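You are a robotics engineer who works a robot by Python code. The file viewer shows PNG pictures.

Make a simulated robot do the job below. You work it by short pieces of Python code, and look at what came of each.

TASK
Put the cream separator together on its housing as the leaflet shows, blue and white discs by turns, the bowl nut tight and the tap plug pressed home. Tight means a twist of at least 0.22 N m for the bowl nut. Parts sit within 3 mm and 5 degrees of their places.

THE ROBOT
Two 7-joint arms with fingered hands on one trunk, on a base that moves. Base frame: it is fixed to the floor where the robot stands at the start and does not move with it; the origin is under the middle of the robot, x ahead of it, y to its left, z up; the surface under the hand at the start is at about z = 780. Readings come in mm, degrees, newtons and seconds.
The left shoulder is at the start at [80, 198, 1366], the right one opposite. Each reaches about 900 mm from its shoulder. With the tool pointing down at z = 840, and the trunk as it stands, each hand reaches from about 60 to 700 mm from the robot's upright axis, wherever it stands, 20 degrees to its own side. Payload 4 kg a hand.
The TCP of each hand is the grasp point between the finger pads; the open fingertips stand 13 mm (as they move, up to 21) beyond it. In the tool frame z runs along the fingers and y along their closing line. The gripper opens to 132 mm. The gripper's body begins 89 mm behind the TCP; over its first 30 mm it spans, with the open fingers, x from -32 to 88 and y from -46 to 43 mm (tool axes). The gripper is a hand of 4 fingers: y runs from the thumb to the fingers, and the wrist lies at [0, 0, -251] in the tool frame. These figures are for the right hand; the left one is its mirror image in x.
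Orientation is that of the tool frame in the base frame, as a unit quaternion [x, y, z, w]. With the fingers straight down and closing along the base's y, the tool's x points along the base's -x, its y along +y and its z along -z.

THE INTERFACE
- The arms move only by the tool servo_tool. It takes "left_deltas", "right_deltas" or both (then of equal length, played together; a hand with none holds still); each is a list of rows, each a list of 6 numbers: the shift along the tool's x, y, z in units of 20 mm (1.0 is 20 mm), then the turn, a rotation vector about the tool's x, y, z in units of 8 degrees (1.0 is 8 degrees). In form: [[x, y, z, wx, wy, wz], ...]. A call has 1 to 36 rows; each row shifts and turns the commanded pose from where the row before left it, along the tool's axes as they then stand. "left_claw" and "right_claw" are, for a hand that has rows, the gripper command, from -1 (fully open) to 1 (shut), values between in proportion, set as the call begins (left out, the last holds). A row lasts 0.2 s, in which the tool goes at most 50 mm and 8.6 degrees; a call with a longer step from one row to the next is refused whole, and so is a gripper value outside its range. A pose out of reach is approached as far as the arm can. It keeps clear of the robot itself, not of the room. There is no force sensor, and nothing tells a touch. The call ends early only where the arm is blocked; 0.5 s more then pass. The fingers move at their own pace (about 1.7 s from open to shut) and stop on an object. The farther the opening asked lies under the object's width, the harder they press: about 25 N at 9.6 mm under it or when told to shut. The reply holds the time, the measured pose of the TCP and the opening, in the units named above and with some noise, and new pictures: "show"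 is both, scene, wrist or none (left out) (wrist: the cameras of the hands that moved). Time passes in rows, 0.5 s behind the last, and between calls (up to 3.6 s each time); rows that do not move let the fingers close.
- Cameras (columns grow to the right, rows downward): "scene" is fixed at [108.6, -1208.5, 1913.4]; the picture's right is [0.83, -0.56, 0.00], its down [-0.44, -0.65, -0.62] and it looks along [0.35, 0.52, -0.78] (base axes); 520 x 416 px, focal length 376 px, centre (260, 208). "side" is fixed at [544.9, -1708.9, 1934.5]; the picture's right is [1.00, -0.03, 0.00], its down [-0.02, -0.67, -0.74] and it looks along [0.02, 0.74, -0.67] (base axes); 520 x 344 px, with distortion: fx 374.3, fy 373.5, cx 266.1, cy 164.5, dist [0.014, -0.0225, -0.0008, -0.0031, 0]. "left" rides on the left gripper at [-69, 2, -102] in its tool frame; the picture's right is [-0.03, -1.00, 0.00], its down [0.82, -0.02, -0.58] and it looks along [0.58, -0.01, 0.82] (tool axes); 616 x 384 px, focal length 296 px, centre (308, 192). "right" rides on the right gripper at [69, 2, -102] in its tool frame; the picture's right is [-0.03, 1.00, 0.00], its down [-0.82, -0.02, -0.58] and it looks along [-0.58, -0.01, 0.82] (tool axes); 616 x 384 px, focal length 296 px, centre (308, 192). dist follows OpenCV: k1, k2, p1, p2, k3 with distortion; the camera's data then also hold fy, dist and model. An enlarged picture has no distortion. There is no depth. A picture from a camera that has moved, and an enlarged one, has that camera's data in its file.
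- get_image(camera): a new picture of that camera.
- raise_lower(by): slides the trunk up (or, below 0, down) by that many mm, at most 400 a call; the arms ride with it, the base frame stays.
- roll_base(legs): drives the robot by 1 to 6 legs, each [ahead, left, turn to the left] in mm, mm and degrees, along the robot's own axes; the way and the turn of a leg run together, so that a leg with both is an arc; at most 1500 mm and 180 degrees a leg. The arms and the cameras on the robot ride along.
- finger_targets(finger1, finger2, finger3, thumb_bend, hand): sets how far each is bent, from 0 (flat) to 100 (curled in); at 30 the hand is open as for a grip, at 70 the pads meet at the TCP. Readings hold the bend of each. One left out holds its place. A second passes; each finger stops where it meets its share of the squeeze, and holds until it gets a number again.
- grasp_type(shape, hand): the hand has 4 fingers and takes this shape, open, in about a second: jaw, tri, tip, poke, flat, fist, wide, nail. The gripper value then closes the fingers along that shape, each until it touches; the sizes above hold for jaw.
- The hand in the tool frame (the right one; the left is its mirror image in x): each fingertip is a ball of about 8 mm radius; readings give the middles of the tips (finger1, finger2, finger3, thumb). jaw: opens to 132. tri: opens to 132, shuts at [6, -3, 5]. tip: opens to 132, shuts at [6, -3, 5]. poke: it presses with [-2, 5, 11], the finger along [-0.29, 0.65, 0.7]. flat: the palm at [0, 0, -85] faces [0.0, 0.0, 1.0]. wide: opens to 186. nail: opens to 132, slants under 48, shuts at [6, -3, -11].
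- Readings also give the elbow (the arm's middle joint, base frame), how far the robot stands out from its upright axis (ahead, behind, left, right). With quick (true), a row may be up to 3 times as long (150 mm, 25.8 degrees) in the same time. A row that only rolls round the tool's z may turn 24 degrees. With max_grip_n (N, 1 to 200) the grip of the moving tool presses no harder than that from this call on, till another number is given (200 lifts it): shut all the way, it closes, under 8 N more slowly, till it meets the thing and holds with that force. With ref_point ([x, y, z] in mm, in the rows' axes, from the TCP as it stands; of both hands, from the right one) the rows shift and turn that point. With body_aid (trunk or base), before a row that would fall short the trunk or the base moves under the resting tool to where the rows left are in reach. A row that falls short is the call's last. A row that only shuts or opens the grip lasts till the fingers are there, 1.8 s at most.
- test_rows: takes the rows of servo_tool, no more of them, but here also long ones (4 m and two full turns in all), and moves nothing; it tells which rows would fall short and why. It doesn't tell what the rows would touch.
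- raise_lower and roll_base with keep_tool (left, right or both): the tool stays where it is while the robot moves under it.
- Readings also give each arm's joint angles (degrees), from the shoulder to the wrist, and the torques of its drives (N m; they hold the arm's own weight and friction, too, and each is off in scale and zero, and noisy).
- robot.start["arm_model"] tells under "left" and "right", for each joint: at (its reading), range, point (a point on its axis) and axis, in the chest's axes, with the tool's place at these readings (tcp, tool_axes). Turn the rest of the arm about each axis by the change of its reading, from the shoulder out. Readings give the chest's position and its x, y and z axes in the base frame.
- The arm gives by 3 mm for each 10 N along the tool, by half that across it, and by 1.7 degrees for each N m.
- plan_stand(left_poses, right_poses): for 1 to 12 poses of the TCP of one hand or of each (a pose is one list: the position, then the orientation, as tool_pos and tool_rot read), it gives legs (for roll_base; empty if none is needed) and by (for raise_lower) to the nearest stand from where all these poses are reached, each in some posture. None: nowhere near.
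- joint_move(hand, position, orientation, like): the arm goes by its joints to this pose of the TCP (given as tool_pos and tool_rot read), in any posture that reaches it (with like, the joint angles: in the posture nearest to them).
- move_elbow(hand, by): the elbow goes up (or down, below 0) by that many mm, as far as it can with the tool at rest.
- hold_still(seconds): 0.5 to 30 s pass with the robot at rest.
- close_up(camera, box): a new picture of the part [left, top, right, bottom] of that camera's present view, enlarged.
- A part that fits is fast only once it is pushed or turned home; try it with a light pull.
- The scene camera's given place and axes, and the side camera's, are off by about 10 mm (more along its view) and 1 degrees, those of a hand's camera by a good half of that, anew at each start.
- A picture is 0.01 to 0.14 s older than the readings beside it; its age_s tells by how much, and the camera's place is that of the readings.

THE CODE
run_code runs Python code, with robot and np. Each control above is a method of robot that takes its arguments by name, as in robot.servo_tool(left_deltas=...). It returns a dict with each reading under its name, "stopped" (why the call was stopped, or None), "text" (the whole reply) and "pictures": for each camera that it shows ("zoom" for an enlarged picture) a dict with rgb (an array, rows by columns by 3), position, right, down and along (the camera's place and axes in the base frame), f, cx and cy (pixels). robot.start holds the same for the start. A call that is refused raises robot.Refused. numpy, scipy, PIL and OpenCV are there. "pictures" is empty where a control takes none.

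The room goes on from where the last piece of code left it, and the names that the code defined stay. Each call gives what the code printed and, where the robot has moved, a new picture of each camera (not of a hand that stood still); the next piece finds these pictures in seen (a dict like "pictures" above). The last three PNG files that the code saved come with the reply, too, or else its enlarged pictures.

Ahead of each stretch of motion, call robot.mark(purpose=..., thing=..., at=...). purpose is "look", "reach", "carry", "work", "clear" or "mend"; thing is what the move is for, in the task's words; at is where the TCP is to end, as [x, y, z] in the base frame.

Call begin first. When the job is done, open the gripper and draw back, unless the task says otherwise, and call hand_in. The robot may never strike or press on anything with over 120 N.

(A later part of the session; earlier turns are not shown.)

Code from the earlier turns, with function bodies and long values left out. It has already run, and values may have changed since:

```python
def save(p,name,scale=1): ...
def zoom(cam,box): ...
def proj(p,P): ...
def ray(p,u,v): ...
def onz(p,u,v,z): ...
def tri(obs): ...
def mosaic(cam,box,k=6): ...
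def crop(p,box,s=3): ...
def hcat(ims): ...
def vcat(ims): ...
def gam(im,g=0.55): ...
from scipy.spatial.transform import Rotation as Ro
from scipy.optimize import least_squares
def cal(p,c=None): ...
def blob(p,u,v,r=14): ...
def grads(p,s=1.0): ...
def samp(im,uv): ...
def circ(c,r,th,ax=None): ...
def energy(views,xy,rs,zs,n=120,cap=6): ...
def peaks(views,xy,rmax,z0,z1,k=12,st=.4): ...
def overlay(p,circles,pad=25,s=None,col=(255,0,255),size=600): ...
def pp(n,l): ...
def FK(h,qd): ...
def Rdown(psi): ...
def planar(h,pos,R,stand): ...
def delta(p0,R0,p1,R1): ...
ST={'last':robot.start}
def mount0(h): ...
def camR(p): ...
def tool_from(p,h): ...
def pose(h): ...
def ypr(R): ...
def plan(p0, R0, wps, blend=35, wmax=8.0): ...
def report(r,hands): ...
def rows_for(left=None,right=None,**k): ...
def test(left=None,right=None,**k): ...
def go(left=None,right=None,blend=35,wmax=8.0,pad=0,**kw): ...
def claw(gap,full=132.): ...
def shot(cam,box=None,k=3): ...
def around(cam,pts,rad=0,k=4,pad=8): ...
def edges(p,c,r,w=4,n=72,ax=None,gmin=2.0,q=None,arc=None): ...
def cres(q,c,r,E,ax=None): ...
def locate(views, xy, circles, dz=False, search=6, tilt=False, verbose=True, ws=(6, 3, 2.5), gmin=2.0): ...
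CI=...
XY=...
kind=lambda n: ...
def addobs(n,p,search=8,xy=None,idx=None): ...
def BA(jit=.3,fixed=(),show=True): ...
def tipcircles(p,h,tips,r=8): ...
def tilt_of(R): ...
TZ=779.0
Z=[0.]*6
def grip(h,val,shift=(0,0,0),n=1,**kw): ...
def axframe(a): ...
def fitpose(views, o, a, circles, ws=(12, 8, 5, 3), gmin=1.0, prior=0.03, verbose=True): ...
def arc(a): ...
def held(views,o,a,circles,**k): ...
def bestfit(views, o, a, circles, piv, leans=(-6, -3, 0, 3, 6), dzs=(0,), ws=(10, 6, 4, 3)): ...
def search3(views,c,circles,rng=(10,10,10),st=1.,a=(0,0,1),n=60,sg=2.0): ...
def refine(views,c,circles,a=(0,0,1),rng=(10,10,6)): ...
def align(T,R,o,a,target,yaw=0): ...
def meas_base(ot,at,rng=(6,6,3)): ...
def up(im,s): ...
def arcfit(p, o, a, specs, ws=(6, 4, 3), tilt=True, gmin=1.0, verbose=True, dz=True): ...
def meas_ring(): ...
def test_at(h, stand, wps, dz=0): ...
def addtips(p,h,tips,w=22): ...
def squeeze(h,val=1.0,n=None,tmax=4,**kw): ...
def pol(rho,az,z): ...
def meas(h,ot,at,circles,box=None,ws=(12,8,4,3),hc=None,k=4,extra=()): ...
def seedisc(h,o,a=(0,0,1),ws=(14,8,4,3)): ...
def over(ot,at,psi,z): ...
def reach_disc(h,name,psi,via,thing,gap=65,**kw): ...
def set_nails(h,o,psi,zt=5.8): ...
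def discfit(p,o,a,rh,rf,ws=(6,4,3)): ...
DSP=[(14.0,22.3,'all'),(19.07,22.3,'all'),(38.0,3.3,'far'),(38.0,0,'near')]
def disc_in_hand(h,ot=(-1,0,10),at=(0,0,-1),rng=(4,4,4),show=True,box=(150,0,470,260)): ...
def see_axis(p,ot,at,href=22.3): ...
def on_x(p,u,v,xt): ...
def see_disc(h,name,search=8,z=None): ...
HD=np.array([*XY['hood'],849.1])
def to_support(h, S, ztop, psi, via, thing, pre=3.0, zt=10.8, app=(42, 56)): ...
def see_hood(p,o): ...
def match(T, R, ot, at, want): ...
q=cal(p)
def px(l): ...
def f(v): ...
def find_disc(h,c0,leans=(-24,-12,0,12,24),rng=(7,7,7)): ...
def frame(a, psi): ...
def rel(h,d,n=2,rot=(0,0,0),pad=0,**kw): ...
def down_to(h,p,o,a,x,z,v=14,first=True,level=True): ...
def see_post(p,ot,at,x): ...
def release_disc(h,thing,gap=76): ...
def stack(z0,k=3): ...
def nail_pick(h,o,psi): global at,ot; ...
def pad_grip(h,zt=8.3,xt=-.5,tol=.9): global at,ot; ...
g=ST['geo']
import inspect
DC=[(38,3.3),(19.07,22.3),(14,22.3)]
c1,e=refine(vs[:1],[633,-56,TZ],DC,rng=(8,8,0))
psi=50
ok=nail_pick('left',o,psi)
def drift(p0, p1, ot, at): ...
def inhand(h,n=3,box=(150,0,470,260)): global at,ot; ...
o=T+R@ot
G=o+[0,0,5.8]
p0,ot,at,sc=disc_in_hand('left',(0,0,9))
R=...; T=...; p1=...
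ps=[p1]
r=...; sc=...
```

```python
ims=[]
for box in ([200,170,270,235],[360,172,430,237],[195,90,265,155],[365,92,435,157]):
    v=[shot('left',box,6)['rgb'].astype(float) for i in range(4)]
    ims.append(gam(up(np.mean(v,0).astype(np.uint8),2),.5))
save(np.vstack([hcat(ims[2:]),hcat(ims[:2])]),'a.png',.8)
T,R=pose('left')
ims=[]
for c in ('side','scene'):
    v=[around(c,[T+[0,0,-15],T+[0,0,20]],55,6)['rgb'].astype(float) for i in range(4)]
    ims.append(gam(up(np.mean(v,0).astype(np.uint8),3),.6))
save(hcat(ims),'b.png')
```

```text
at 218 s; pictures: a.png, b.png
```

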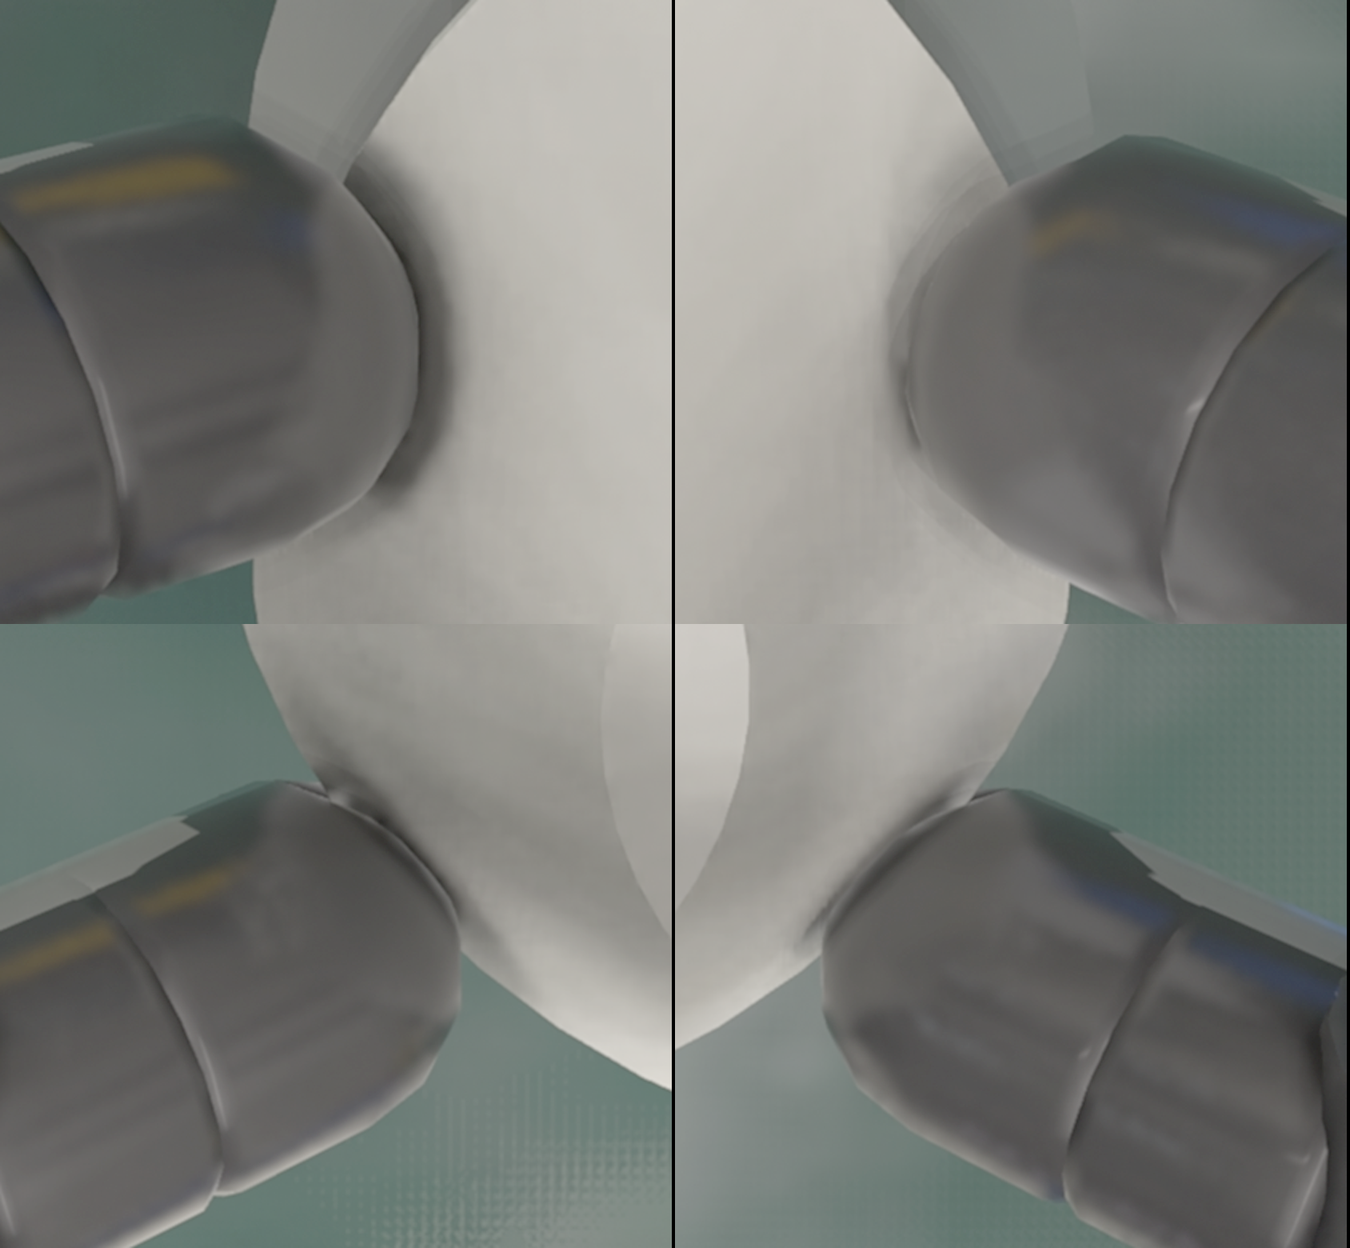

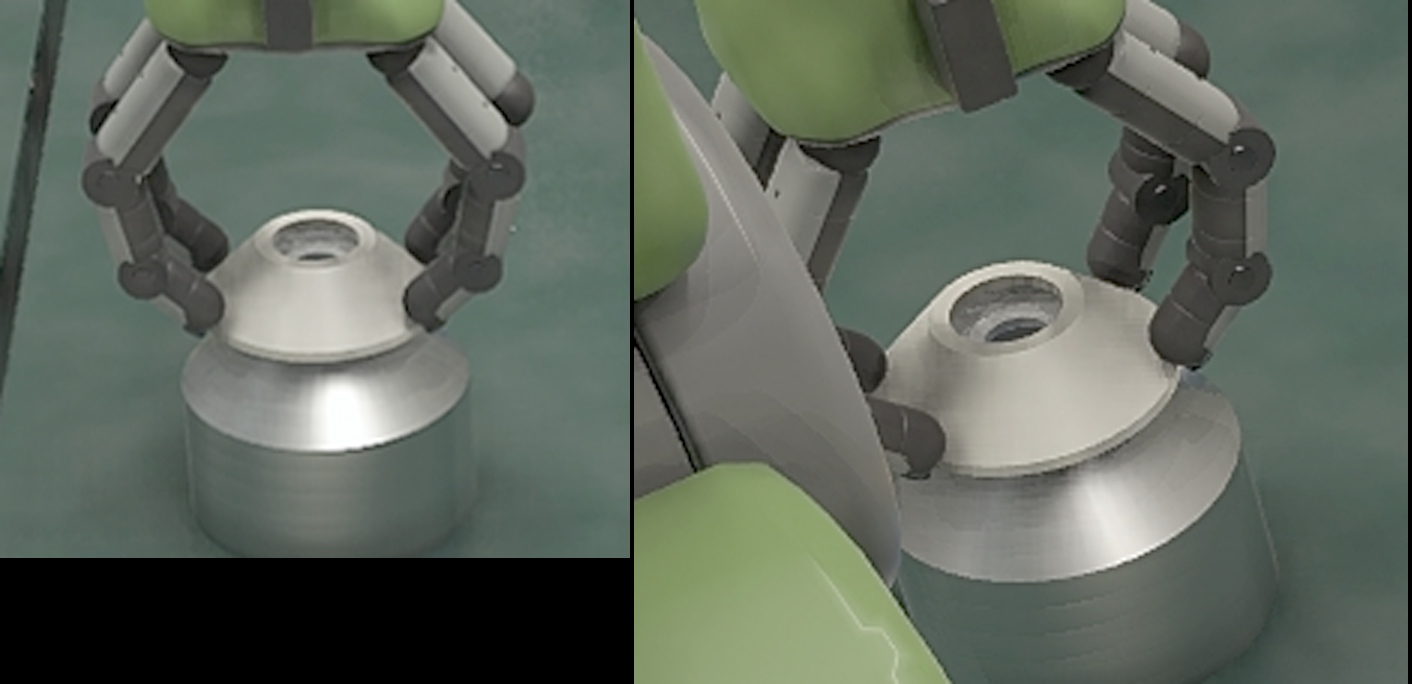

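```python
T,R=pose('left'); Tp,Rp=over(ot,at,90,1044); print(Tp,ypr(Rp))
W1=[(T+[0,0,24],Rdown(90),10,8),(pol(400,-8,895),Rdown(90),25,60),(pol(545,-33,915),Rdown(90),25)]
W2=[(pol(584,-50,Tp[2]),Rdown(90),20,30),(Tp,Rp,16)]
if test(left=W1+W2,wmax=5):
    robot.mark(purpose='carry',thing='white disc',at=[float(v) for v in Tp])
    r=go(left=W1,wmax=5); p,sc=inhand('left'); print(r['left_fingertips'])
    save(gam(p['rgb'],.7),'a.png',.5)
```

```text
[ 496.85 -442.16 1054.59] (np.float64(90.00469725951618), np.float64(0.3530867575826185), np.float64(1.5238252367569303))
42 rows: every row is in reach
left t 223.4 pos [ 686.28 -205.65  915.62] yaw/tx/ty [89.83, -0.12, -0.02] read [685.9, -206.3, 912.4] gap 56.9 q [-33, 32, 13, 50, 142, 116, -6] cz 1415.2
  t 223.4 in tool [ 1.95 -0.73 11.23] lean [-3.91 -0.56] score 37 gap 56.9 tips z [-4.6, -5.4, -5.9, -4.7]
[[-17.9, 35.5, -4.6], [17.9, 36.1, -5.4], [18.0, -35.6, -5.9], [-18.2, -37.3, -4.7]]
at 223 s; pictures: scene, left, side, a.png
```

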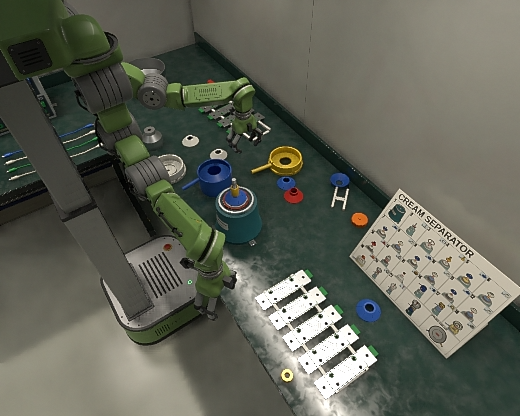

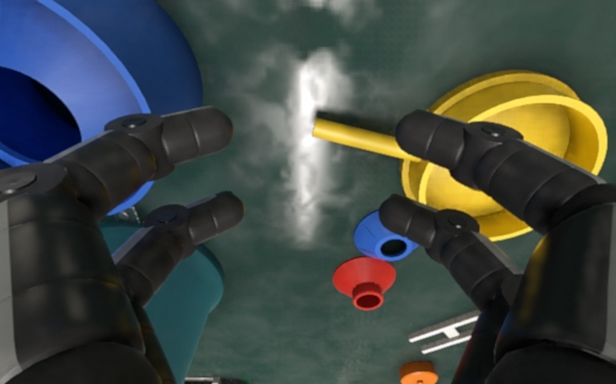

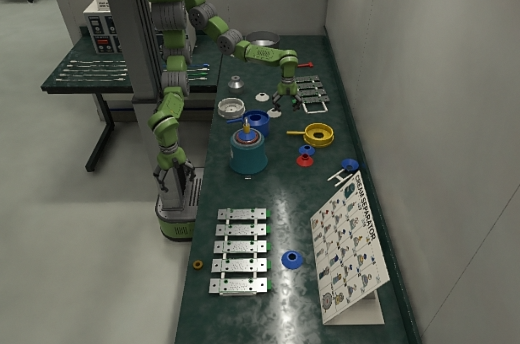

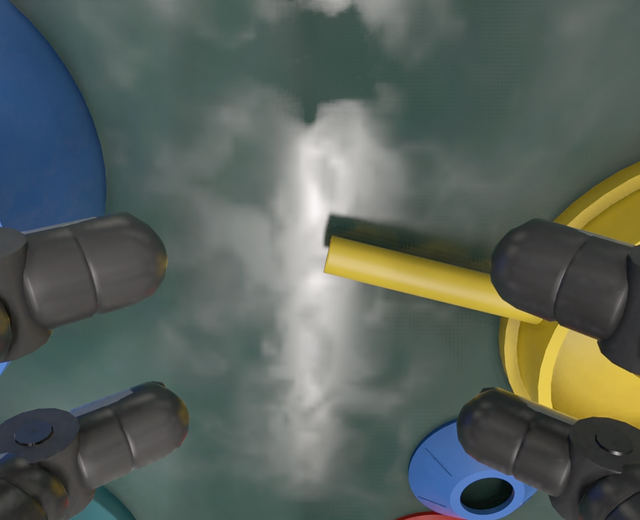

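```python
vs=[around(c,[[570,70,780],[633,-56,790]],60,6) for c in ('side','scene')]
q=robot.get_image(camera='side')['pictures']['side']; g=onz(cal(q),np.array([262,97]),790) if True else None; print(g)
c,e=refine(vs,[g[0],g[1],TZ],DC,rng=(25,25,0)); print(c,e); XY['w_a']=c[:2]
c1,e=refine(vs,[633,-56,TZ],DC,rng=(8,8,0)); print(c1,e)
ims=[overlay(v,[(*c[:2],TZ+h,r) for r,h in DC]+[(*c1[:2],TZ+h,r) for r,h in DC],60,size=450) for v in vs]
save(hcat(ims),'a.png')
vs=[around(c,[[412,648,780],[429,809,790],[590,660,915],[720,660,780]],70,6) for c in ('side','scene')]
save(hcat([gam(up(v['rgb'],1.5),.7) for v in vs]),'b.png')
print({k:v for k,v in ST['last'].items() if 'elbow' in k or 'stand' in k or 'robot' in k or 'chest' in k})
```

```text
Traceback (most recent call last):
  File "code111", line 2, in <module>
    q=robot.get_image(camera='side')['pictures']['side']; g=onz(cal(q),np.array([262,97]),790) if True else None; print(g)
                                                                ~~~^^^
  File "code9", line 10, in cal
    c=CAL[p['cam']] if c is None else c
          ~^^^^^^^
KeyError: 'cam'
at 223 s; pictures: 2137_zoom.png, 2140_zoom.png
```

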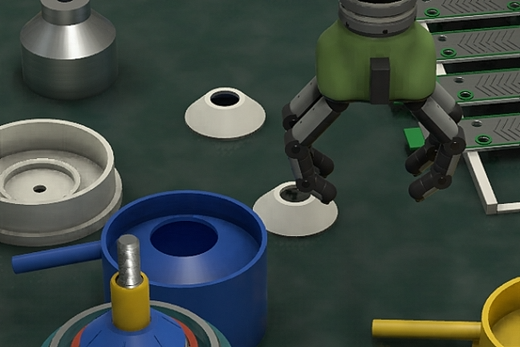

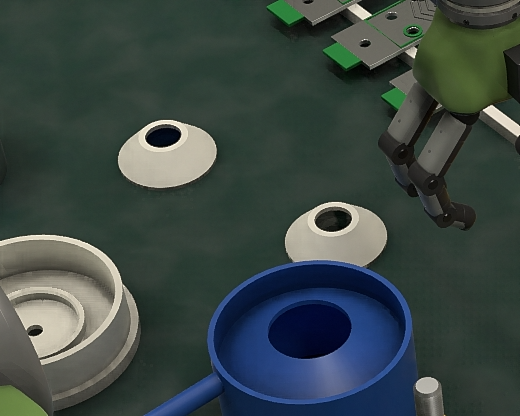

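```python
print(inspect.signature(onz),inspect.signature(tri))
g=onz(cal(vs[1]),np.array([164,135]),801.3); print(g)
c,e=refine(vs,[g[0],g[1],TZ],DC,rng=(10,10,0)); print(c,e); XY['w_a']=c[:2]
c1,e=refine(vs,[633,-56,TZ],DC,rng=(8,8,0)); print(c1,e)
ims=[overlay(v,[(*c[:2],TZ+h,r) for r,h in DC]+[(*c1[:2],TZ+h,r) for r,h in DC],60,size=450) for v in vs]
save(hcat(ims),'a.png')
vs=[around(c,[[412,648,780],[429,809,790],[590,660,915],[720,660,780]],70,6) for c in ('side','scene')]
save(hcat([gam(up(v['rgb'],1.5),.7) for v in vs]),'b.png')
print({k:v for k,v in ST['last'].items() if 'elbow' in k or 'stand' in k or 'robot' in k or 'chest' in k})
```

```text
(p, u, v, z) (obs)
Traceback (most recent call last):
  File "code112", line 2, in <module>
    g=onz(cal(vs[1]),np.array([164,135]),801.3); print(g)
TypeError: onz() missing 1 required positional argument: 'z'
at 223 s; pictures: none, as the robot has not moved
```

```python
g=onz(cal(vs[1]),164,135,801.3); print(g)
c,e=refine(vs,[g[0],g[1],TZ],DC,rng=(10,10,0)); print(c,e); XY['w_a']=c[:2]
c1,e=refine(vs,[633,-56,TZ],DC,rng=(8,8,0)); print(c1,e)
ims=[overlay(v,[(*c[:2],TZ+h,r) for r,h in DC]+[(*c1[:2],TZ+h,r) for r,h in DC],60,size=450) for v in vs]
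save(hcat(ims),'a.png')
vs=[around(c,[[412,648,780],[429,809,790],[590,660,915],[720,660,780]],70,6) for c in ('side','scene')]
save(hcat([gam(up(v['rgb'],1.5),.7) for v in vs]),'b.png')
print({k:v for k,v in ST['last'].items() if 'elbow' in k or 'stand' in k or 'robot' in k or 'chest' in k})
```

```text
[566.05  -4.66 801.3 ]
[576.25  -2.06 779.  ] 0.2127953305679799
[633. -56. 779.] 4.477931409847924
{'left_elbow': [424.9, -37.7, 1182.6], 'right_elbow': [233.4, -450.3, 1199.3], 'robot x, y, heading': [149.9, -110.1, 0.2], 'stands out': [613.0, 275.0, 289.0, 703.0], 'chest position': [151.1, -115.0, 1415.2], 'chest axes': [[1.0, 0.0032, -0.0016], [-0.0032, 1.0, 0.002], [0.0016, -0.002, 1.0]]}
at 223 s; pictures: a.png, b.png
```

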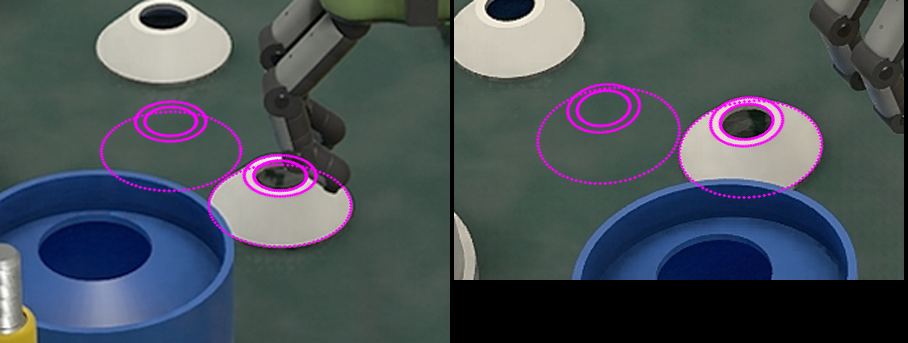

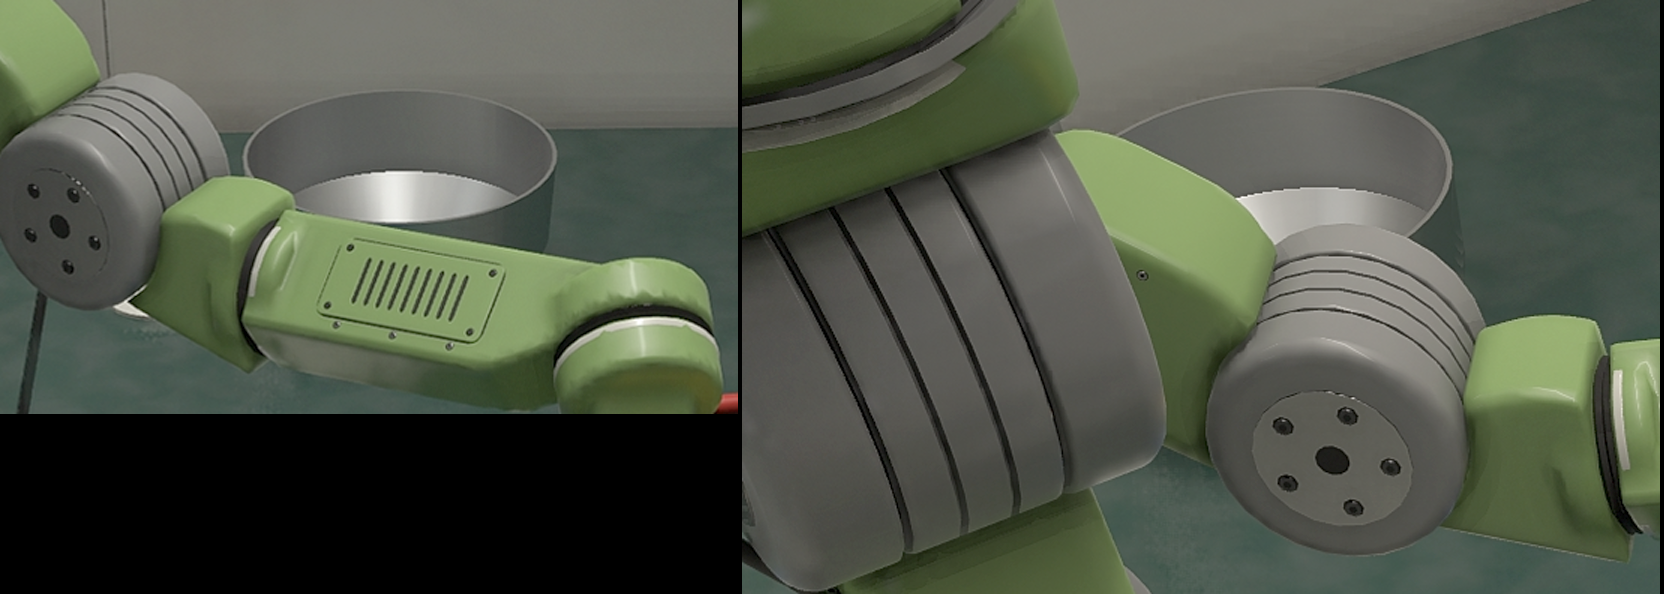

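```python
vs=[around(c,[[570,70,780],[633,-56,790]],60,6) for c in ('side','scene')]
c,e=refine(vs,[570,85,TZ],DC,rng=(25,25,0)); print(c,e); XY['w_a']=c[:2]
save(hcat([overlay(v,[(*c[:2],TZ+h,r) for r,h in DC],60,size=350) for v in vs]),'a.png')
def Rtilt(psi,t,az=None):
    # hand turned as Rdown(psi), its fingers leaning t degrees toward the azimuth az (default: against the tool's y)
    az=np.radians(psi-90 if az is None else az); ax=np.array([np.sin(az),-np.cos(az),0]); return Ro.from_rotvec(ax*np.radians(t)).as_matrix()@Rdown(psi)
print(Rtilt(170,30))
for stand in ((230,0),(250,10)):
    for t in (20,25,30,35):
        R=Rtilt(170,t); print(t,end=' '); test_at('left',stand,[((450,400,900),R),((412,648,830),R),((429,809,830),R),((429,809,803),R)])
```

```text
[574.8 103.  779. ] 5.341739227685891
[[ 0.98 -0.15  0.09]
 [-0.17 -0.85  0.49]
 [ 0.   -0.5  -0.87]]
20 (230, 0) left hand would fall short: row 1, 2, 3, 4 (row 1: the arm would meet the robot's body; short by 131.0 mm and 19.0 degrees; the last pose is in reach with the trunk moved by -150.0 mm; with body_aid the robot looks for a place from which the rows are in reach)
25 (230, 0) left hand would fall short: row 1, 2, 3, 4 (row 1: the arm would meet the robot's body; short by 118.0 mm and 17.0 degrees; another posture of the arm reaches the last pose; with body_aid the robot looks for a place from which the rows are in reach)
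30 (230, 0) left hand would fall short: row 1, 2, 3, 4 (row 1: the arm would meet the robot's body; short by 96.0 mm and 14.0 degrees; another posture of the arm reaches the last pose; with body_aid the robot looks for a place from which the rows are in reach)
35 (230, 0) left hand would fall short: row 1, 2, 3, 4 (row 1: the arm would meet the robot's body; short by 73.0 mm and 11.0 degrees; another posture of the arm reaches the last pose; with body_aid the robot looks for a place from which the rows are in reach)
20 (250, 10) left hand would fall short: row 1, 2, 3, 4 (row 1: the arm would meet the robot's body; short by 132.0 mm and 19.0 degrees; another posture of the arm reaches the last pose; with body_aid the robot looks for a place from which the rows are in reach)
25 (250, 10) left hand would fall short: row 1, 2, 3, 4 (row 1: the arm would meet the robot's body; short by 111.0 mm and 16.0 degrees; another posture of the arm reaches the last pose; with body_aid the robot looks for a place from which the rows are in reach)
30 (250, 10) left hand would fall short: row 1, 2, 3, 4 (row 1: the arm would meet the robot's body; short by 89.0 mm and 13.0 degrees; another posture of the arm reaches the last pose; with body_aid the robot looks for a place from which the rows are in reach)
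35 (250, 10) left hand would fall short: row 1, 2, 3, 4 (row 1: the arm would meet the robot's body; short by 66.0 mm and 9.0 degrees; another posture of the arm reaches the last pose; with body_aid the robot looks for a place from which the rows are in reach)
at 223 s; pictures: scene, side, a.png
```

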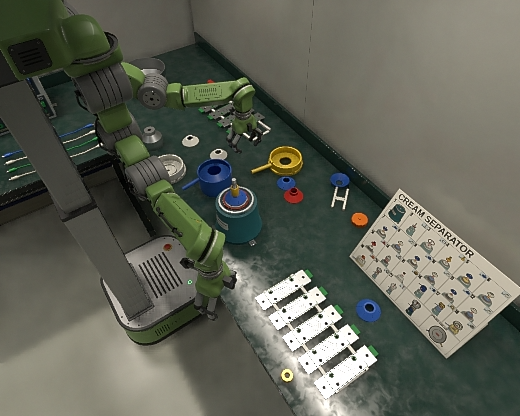

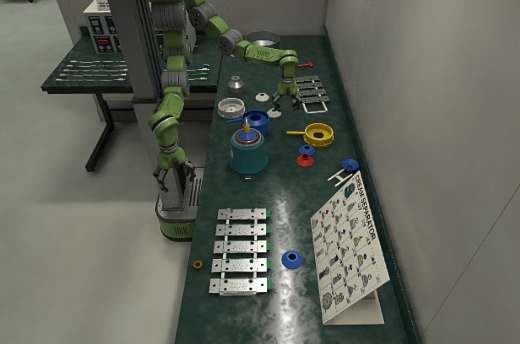

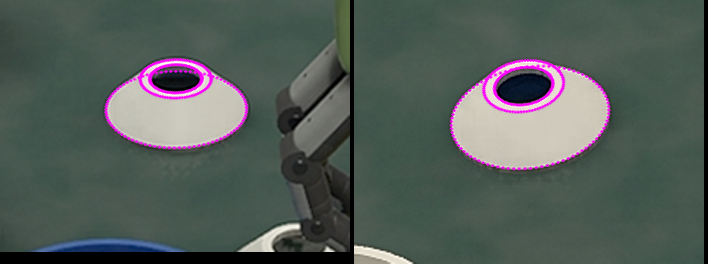

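```python
H0=np.array([427.8,186.2]); S=np.array([685.,-150.])
W=[((590,40,912),Rdown(95),40,60),((*(H0+[18,-14]),895),Rdown(100),35,20),((*H0,860),Rdown(100),18,10),((*H0,816),Rdown(100),12)]
if test(left=W+[((*H0,880),Rdown(100),20),((600,30,885),Rdown(80),30),((*S,860),Rdown(60),20),((*S,816),Rdown(60),10)]):
    robot.mark(purpose='reach',thing='hood',at=[float(H0[0]),float(H0[1]),816.])
    r=go(left=W,left_claw=claw(102),max_grip_n=20)
    HOOD=[(8.0,84.4,'all'),(23.7,84.4,'all'),(45.8,46.1,'near')]
    p=shot('left',[130,0,490,384],3); T,R=p['tool']
    o,a=arcfit(p,[*H0,TZ],[0,0,1],HOOD,ws=(14,8,5,3),tilt=False,gmin=.7); print(R.T@(o-T))
    save(overlay(p,ST['geo'],40,size=400),'a.png')
```

```text
42 rows: every row is in reach
left t 228.2 pos [426.35 184.77 814.47] yaw/tx/ty [100.37, -0.02, -0.06] read [426.7, 184.6, 813.5] gap 99.8 q [27, -33, 24, 97, 146, 107, -51] cz 1422.7
  origin [425.78 186.47 779.94] lean [0.21 0.01] n 168 med 0.4
[-1.8   0.24 34.53]
at 228 s; pictures: scene, left, side, a.png
```

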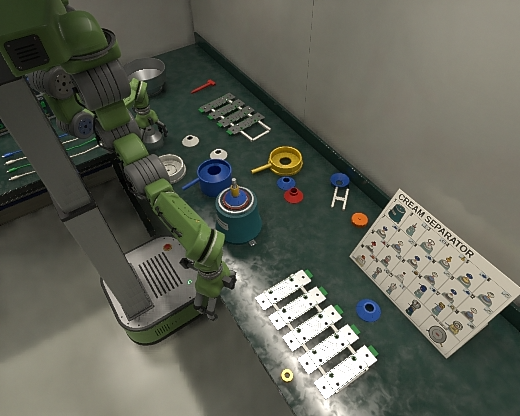

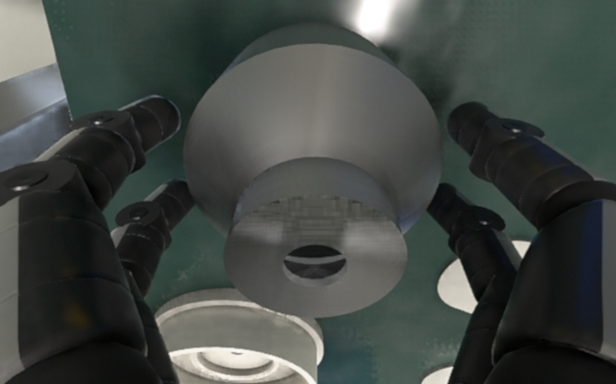

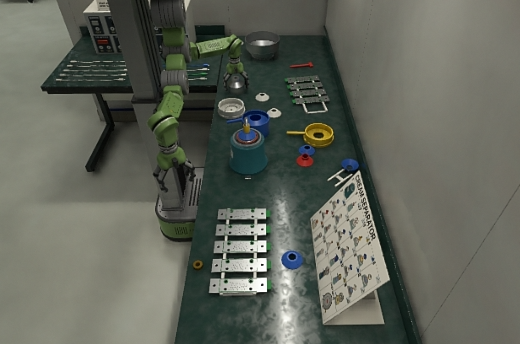

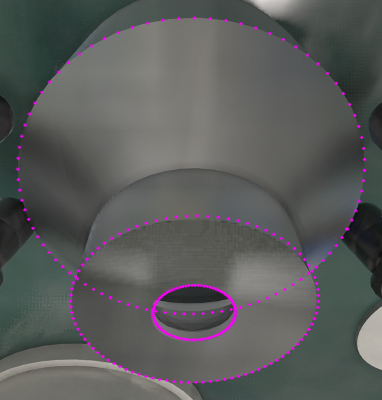

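```python
r=robot.servo_tool(left_deltas=[[-.08,0,0,0,0,0],Z],left_claw=claw(70),max_grip_n=20); ST['last']=r; print(r['t'],r['left_finger_gap'],r['left_fingertips'])
r=squeeze('left',claw(70))
def hood_in(h,ot0,at0=(0,0,-1),tilt=True):
    p=shot(h,[130,0,490,384],3); T,R=p['tool']
    o,a=arcfit(p,T+R@np.array(ot0,float),R@np.array(at0,float),HOOD,ws=(14,8,5,3),tilt=tilt,gmin=.7,verbose=False)
    print('  hood',o,'lean',np.degrees(np.arcsin(a[:2])),'in tool',R.T@(o-T),'n',ST['n'],round(ST['med'],2)); return p,R.T@(o-T),R.T@a
p,ot,at=hood_in('left',(0,0,34.5)); T,R=pose('left')
if 80<r['left_finger_gap']<90:
    zs=TZ+ot[2]
    W=[(T+[0,0,40],R,12,14),((560,50,zs+46),Rdown(85),30,60),((*(S+[-6,10]),zs+40),Rdown(62),28,18),((*S,zs+8),Rdown(60),12,0)]
    robot.mark(purpose='carry',thing='hood',at=[float(S[0]),float(S[1]),float(zs)])
    r=go(left=W,wmax=5); p,ot,at=hood_in('left',ot,at)
save(overlay(p,ST['geo'],40,size=400),'a.png')
```

```text
229.1 81.8 [[-18.2, 46.3, 4.8], [18.7, 47.2, 4.7], [17.5, -48.6, 4.9], [-18.1, -50.0, 6.2]]
  t 229.4 gap 79.0 [[-17.7, 45.7, 5.2], [18.6, 46.0, 5.0], [17.8, -49.0, 4.4], [-18.9, -49.5, 5.4]]
left t 229.4 pos [426.66 186.49 814.83] yaw/tx/ty [100.43, -0.05, -0.12] read [426.1, 186.5, 813.5] gap 79.0 q [27, -33, 24, 97, 146, 107, -51] cz 1422.7
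  hood [427.97 187.82 780.54] lean [-0.31 -0.33] in tool [-1.13 -1.57 34.28] n 164 0.39
at 229 s; pictures: scene, left, side, a.png
```

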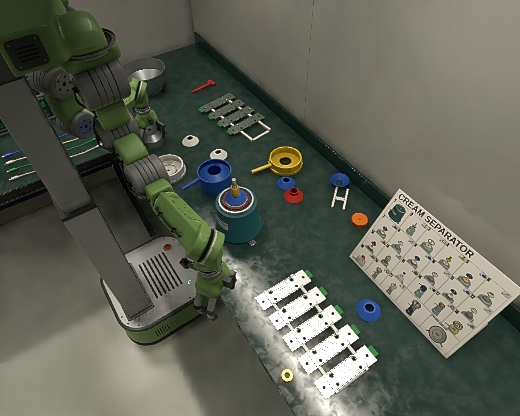

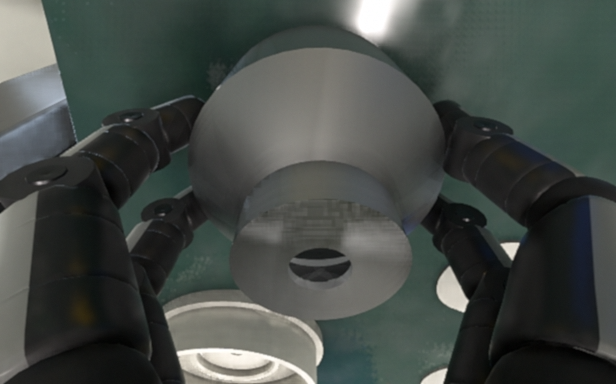

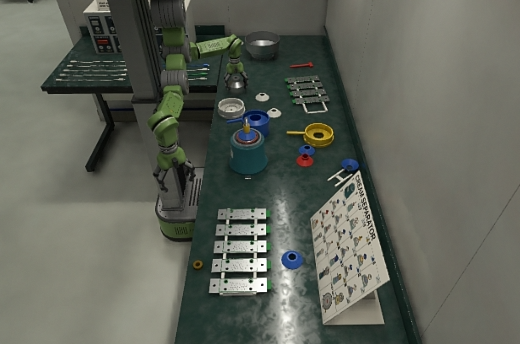

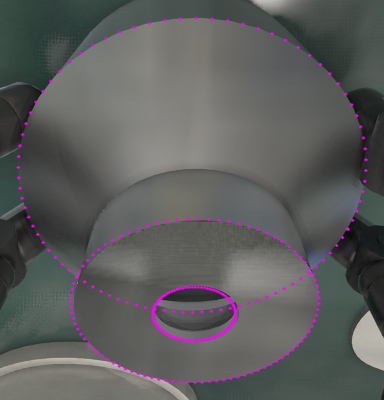

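```python
T,R=pose('left'); zs=TZ+ot[2]
W=[(T+[0,0,40],R,12,14),((560,50,zs+46),Rdown(85),30,60),((*(S+[-6,10]),zs+40),Rdown(62),28,18),((*S,zs+8),Rdown(60),12,0)]
robot.mark(purpose='carry',thing='hood',at=[float(S[0]),float(S[1]),float(zs)])
r=go(left=W,wmax=5); p,ot,at=hood_in('left',ot,at); print(r['left_fingertips'])
save(overlay(p,ST['geo'],40,size=400),'a.png')
```

```text
left t 234.8 pos [ 684.75 -150.74  820.72] yaw/tx/ty [59.91, 0.29, 0.21] read [683.1, -150.9, 819.5] gap 78.4 q [-28, 31, 6, 42, 152, 94, -30] cz 1422.1
  hood [ 687.21 -149.77  786.22] lean [-1.1  -0.73] in tool [-1.88 -1.55 34.51] n 180 0.51
[[-17.7, 45.7, 5.2], [18.1, 45.0, 5.1], [17.8, -49.0, 4.4], [-18.9, -49.5, 5.4]]
at 235 s; pictures: scene, left, side, a.png
```

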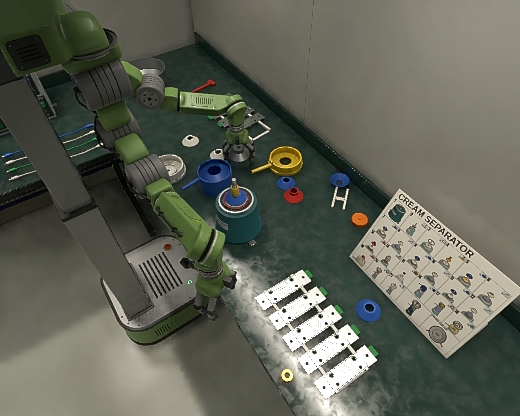

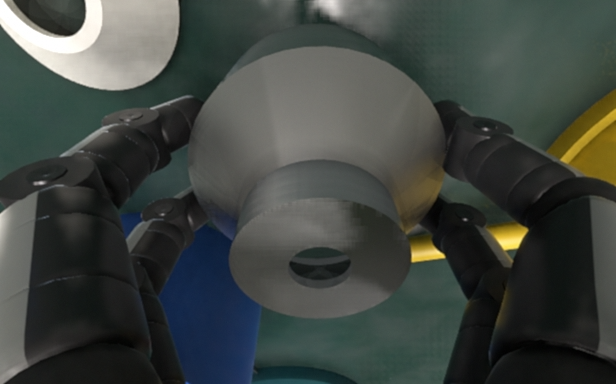

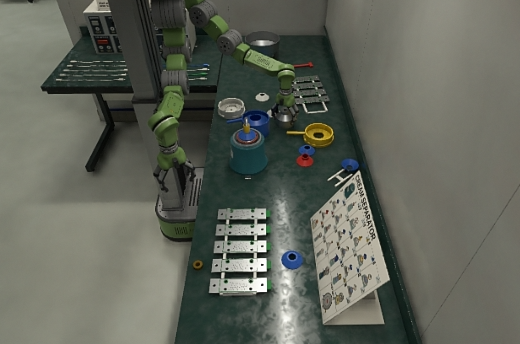

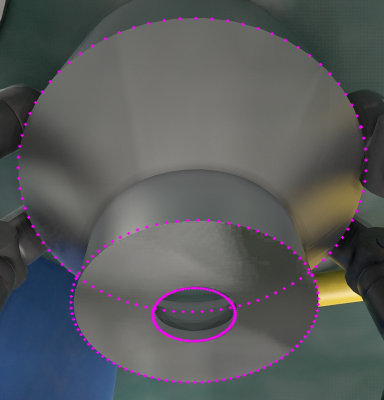

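```python
r=rel('left',(0,0,7.5),2); ST['last']=r
robot.mark(purpose='clear',thing='hood',at=[float(S[0]),float(S[1]),885.])
r=squeeze('left',claw(95)); p,ot,at=hood_in('left',ot,at,tilt=False); T,R=p['tool']; HS=(T+R@ot)[:2]
r=go(left=[(T+[0,0,55],Rdown(60),22,20),(T+[-14,32,76],Rdown(64),25)]) if False else None
G=np.array([*XY['w_a'],TZ+6])
W=[(T+[0,0,66],Rdown(60),22,25),((625,-10,880),Rdown(68),35,50),(G+[0,0,38],Rdown(75),28)]
robot.mark(purpose='reach',thing='white disc',at=[float(v) for v in G])
rows,N=rows_for(W); print(N)
r=robot.servo_tool(left_deltas=rows['left_deltas'][:5]); ST['last']=r
r=go(left=W[1:],left_claw=claw(65),max_grip_n=6); print(r['left_fingertips'])
o=see_disc('left','w_a')
vs=[around(c,[[*HS,779],[*HS,865]],55,6) for c in ('side','scene')]
x=locate(vs,HS,CI['hood'],search=5); print(HS,x[:2])
```

```text
t 236.8 gap 93.7 [[-17.7, 54.7, 5.3], [17.7, 55.3, 5.6], [17.7, -55.7, 5.6], [-19.4, -55.8, 6.4]]
left t 236.8 pos [ 682.51 -150.47  813.26] yaw/tx/ty [60.01, 0.27, 0.27] read [683.0, -151.0, 812.2] gap 93.7 q [-28, 32, 5, 40, 152, 92, -30] cz 1422.1
  hood [ 685.05 -149.7   779.6 ] lean [-0.06 -0.66] in tool [-1.72 -1.75 33.67] n 173 0.56
13
left t 242.0 pos [574.73  99.9  821.67] yaw/tx/ty [75.22, 0.28, -0.04] read [574.3, 100.5, 821.7] gap 65.4 q [2, -12, 25, 78, 144, 110, -53] cz 1423.0
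[[-18.0, 40.0, 0.7], [17.7, 40.9, 1.0], [18.6, -40.2, 1.0], [-19.8, -40.9, -0.1]]
disc [574.8  101.4  779.02] lean [0.16 0.19] in tool [-1.44  0.52 42.64] n 308 0.25
  fit [685.92, -150.92, -0.0, 0.0, 0.0] n 290 med px 0.0
[ 685.05 -149.7 ] [ 685.92 -150.92]
at 242 s; pictures: scene, left, side, d.png
```

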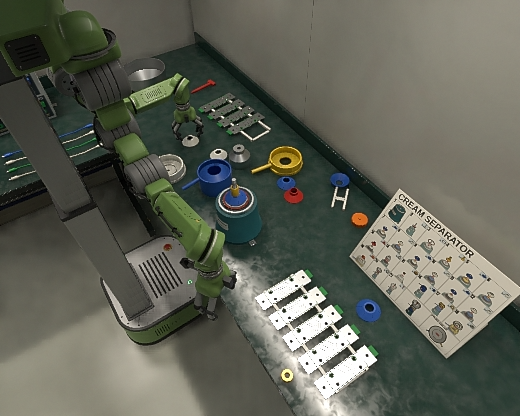

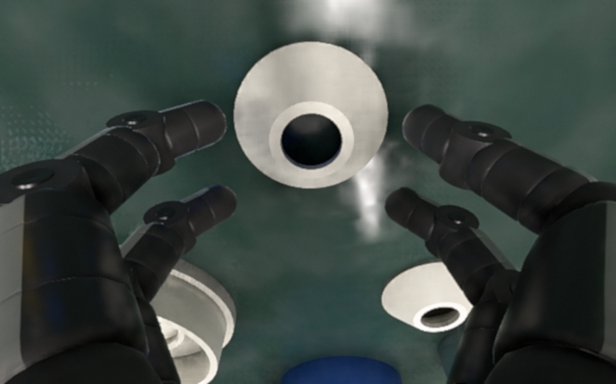

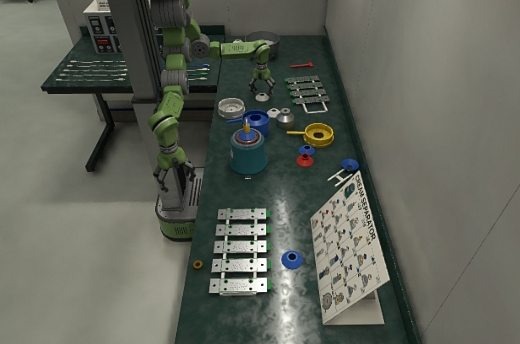

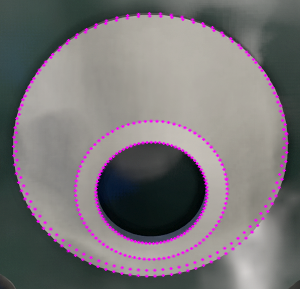

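```python
HS=np.array([685.6,-150.5]); HD=np.array([*HS,849.1]); XY['hood']=HS
ok=nail_pick('left',o,75)
if ok:
    r=to_support('left',HD,863.4,60,[((598,50,838),Rdown(72),22,25)],'white disc',pre=2,app=(-28,64))
    p1,sc=inhand('left'); T,R=p1['tool']; g=ST['geo']; c=see_hood(p1,T+R@ot); print('hood in tool',R.T@(c-T))
    save(overlay(p1,g+ST['geo'],30,size=400),'a.png')
```

```text
left t 243.5 pos [576.3  102.24 788.58] yaw/tx/ty [75.14, -0.02, 0.19] read [575.2, 103.1, 789.2] gap 64.9 q [3, -9, 21, 73, 148, 103, -50] cz 1422.3
  t 244.4 gap 61.1 [[-17.6, 35.9, -2.2], [18.1, 36.3, -1.4], [17.3, -36.6, -1.5], [-18.5, -35.4, -1.9]]
left t 244.4 pos [575.36 102.73 787.71] yaw/tx/ty [75.17, 0.11, 0.14] read [574.8, 103.7, 787.4] gap 61.1 q [3, -9, 21, 73, 148, 103, -50] cz 1422.0
  disc in tool [ 0.47 -0.22  8.73] lean [-0.08 -0.04] score 197
18 rows: every row is in reach
left t 248.8 pos [ 685.57 -150.04  859.53] yaw/tx/ty [59.96, -0.29, -0.34] read [686.8, -150.1, 859.4] gap 61.3 q [-27, 26, 13, 47, 148, 105, -36] cz 1423.7
[[-18.4, 35.8, -0.3], [17.4, 35.8, -1.9], [17.3, -36.6, -1.5], [-18.5, -35.4, -1.9]]
  t 248.8 in tool [-0.06 -0.61  9.48] lean [-0.99 -0.75] score 242 gap 61.3 tips z [-0.3, -1.9, -1.5, -1.9]
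  hood top [ 686.14 -149.29  866.07] disc - hood [ -0.06  -1.06 -16.02] 155 0.48
hood in tool [-0.89 -0.11 -6.54]
at 249 s; pictures: scene, left, side, a.png
```

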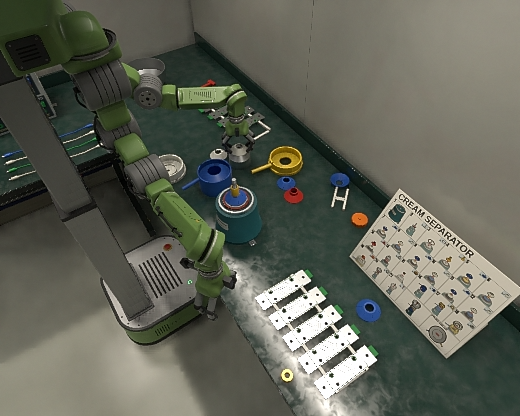

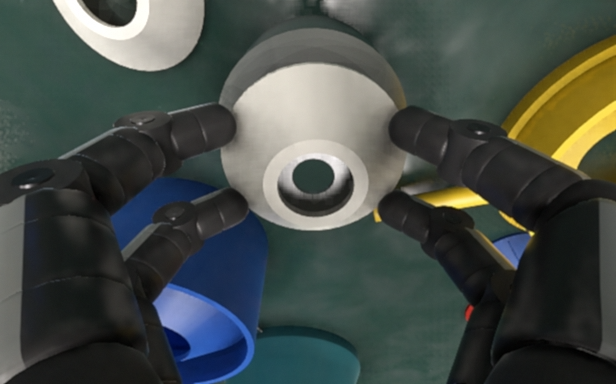

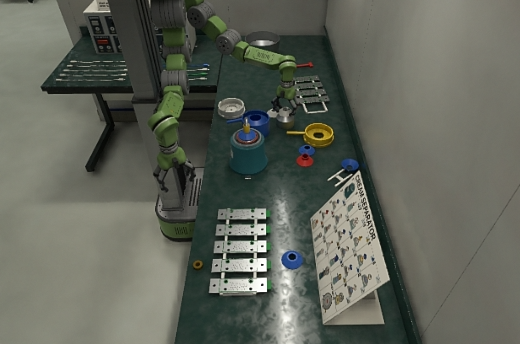

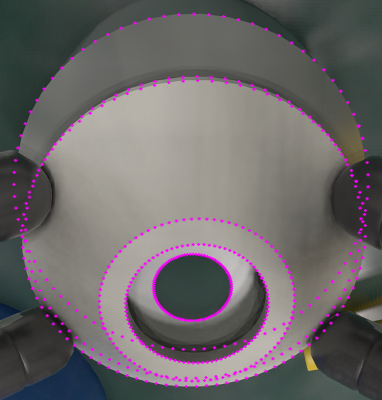

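```python
q=cal(p); T,R=p['tool']; o0,a0=arcfit(p,[685.05,-149.7,779.6],[0,0,1],HOOD,ws=(5,3),gmin=.7,verbose=False)
A=axframe(a0); d=A.T@(q['position']-o0); a00=np.degrees(np.arctan2(d[1],d[0]))
for hh in (62,65,68,71,74):
    E=edges(p,o0+a0*hh,23.7,8,ax=A,q=q,gmin=.5,n=60,arc=(a00-50,a00+50))
    if len(E)>4:
        s=least_squares(lambda x:cres(q,o0+a0*x[0],23.7,E,A),[hh],loss='cauchy'); print(hh,len(E),s.x,np.median(abs(s.fun)))
robot.mark(purpose='reach',thing='white disc',at=[float(HS[0]),float(HS[1]),840.])
r=robot.servo_tool(left_deltas=[[0,0,-.2,0,0,0],Z],left_claw=claw(75)); report(r,['left']); print(r['left_fingertips'])
T,R=pose('left'); p,ot,at=find_disc('left',np.r_[HS,849.5],leans=(-8,0,8),rng=(4,4,4)); p,sc=inhand('left'); T,R=p['tool']; g=ST['geo']; c=see_hood(p,T+R@ot); print('hood in tool',R.T@(c-T))
save(overlay(p,g+ST['geo'],30,size=400),'a.png')
```

```text
65 27 [65.69] 1.832034031509331
68 47 [69.17] 0.1853527519375103
71 54 [69.97] 0.5076737435369485
74 12 [74.11] 5.577776526189671
left t 249.7 pos [ 686.16 -150.68  865.43] yaw/tx/ty [60.0, -0.26, -0.35] read [685.2, -149.8, 862.4] gap 80.8 q [-27, 26, 14, 48, 147, 106, -37] cz 1423.7
[[-17.6, 42.2, 5.2], [18.4, 42.4, 4.0], [18.3, -44.1, 5.5], [-18.9, -41.9, 5.5]]
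disc [ 687.31 -151.33  850.98] lean [5.06 1.7 ] in tool [-0.12 -1.33 14.45] score 253
  t 249.7 in tool [-0.14 -1.33 14.44] lean [-3.53 -3.45] score 255 gap 80.8 tips z [5.2, 4.0, 5.5, 5.5]
  hood top [ 686.51 -151.31  865.91] disc - hood [  0.81  -0.01 -14.92] 73 0.4
hood in tool [ 0.38 -0.61 -0.48]
at 250 s; pictures: scene, left, side, a.png
```

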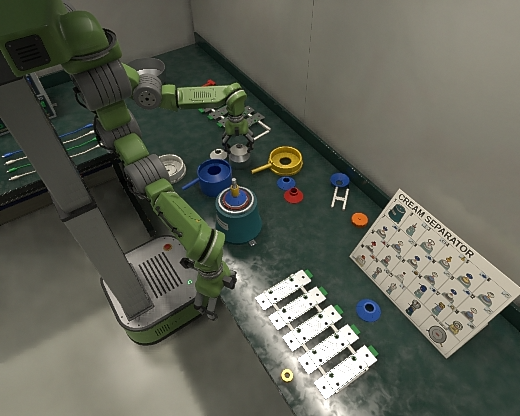

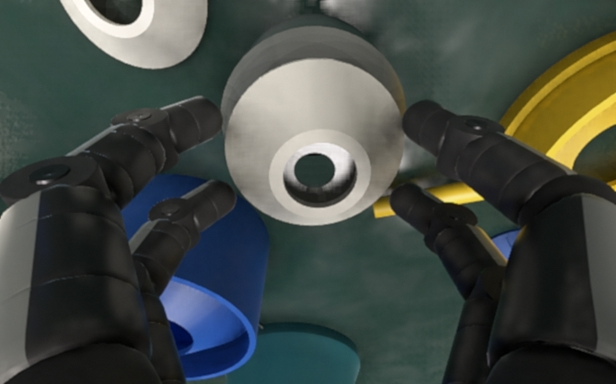

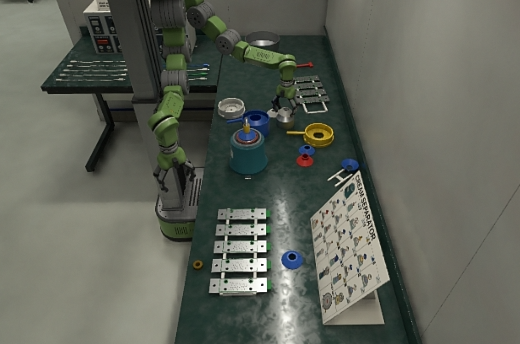

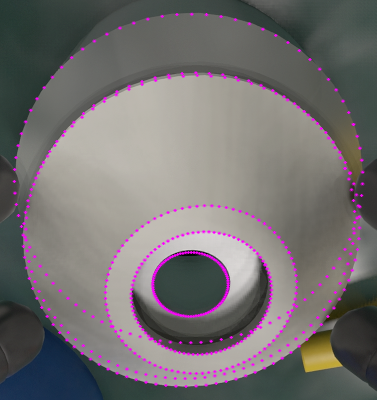

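```python
ct=R.T@(c-T)
d=np.array([ct[0]*.7,ct[1],ct[2]+19.3]); print(d)
r=rel('left',d,3); report(r,['left']); print(r['left_fingertips'])
ot=ot-d; p,sc=inhand('left',1); T,R=p['tool']; c=see_hood(p,T+R@ot); ct=R.T@(c-T); print('hood in tool',ct); im0=gam(p['rgb'],.7)
if sc>120 and abs(ct[2]+19.3)<2 and np.hypot(*ct[:2])<2:
    r=squeeze('left',claw(59),max_grip_n=3)
    T,R=pose('left'); p,ot,at=find_disc('left',T+R@(ot-[0,0,3]),leans=(-8,0,8),rng=(4,4,6)); p,sc=inhand('left',2)
save(hcat([im0,gam(p['rgb'],.7)]),'a.png',.6)
T,R=pose('left'); save(hcat([gam(up(around(c_,[T+[0,0,-25],T+[0,0,30]],55,6)['rgb'],2.5),.6) for c_ in ('side','scene')]),'b.png')
```

```text
[ 0.26 -0.61 18.82]
left t 250.7 pos [ 686.79 -148.63  845.79] yaw/tx/ty [59.82, -0.26, -0.32] read [685.4, -149.4, 844.8] gap 73.9 q [-27, 28, 11, 45, 149, 101, -34] cz 1423.8
[[-18.7, 45.0, 5.0], [17.9, 44.9, 4.6], [17.9, -44.3, 5.9], [-19.4, -45.0, 4.9]]
  t 250.7 in tool [ 0.69 -0.94 -3.58] lean [-3.53 -3.39] score 209 gap 73.9 tips z [5.0, 4.6, 5.9, 4.9]
  hood top [ 686.94 -149.59  863.89] disc - hood [  0.33  -0.09 -14.51] 119 0.42
hood in tool [  0.88  -0.59 -18.1 ]
  t 251.8 gap 62.0 [[-17.9, 34.6, -2.1], [18.6, 34.5, -1.6], [17.0, -34.9, -2.3], [-18.4, -35.9, -1.1]]
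left t 251.8 pos [ 686.75 -148.69  845.91] yaw/tx/ty [59.84, -0.23, -0.35] read [685.3, -149.5, 844.9] gap 62.0 q [-27, 28, 11, 45, 149, 101, -34] cz 1423.7
disc [ 684.38 -147.43  854.79] lean [9.15 1.66] in tool [ 0.17  2.68 -8.87] score 213
  t 251.8 in tool [ 0.16  2.68 -8.85] lean [-5.56 -7.03] score 186 gap 62.0 tips z [-2.1, -1.6, -2.3, -1.1]
at 252 s; pictures: scene, left, side, a.png, b.png
```

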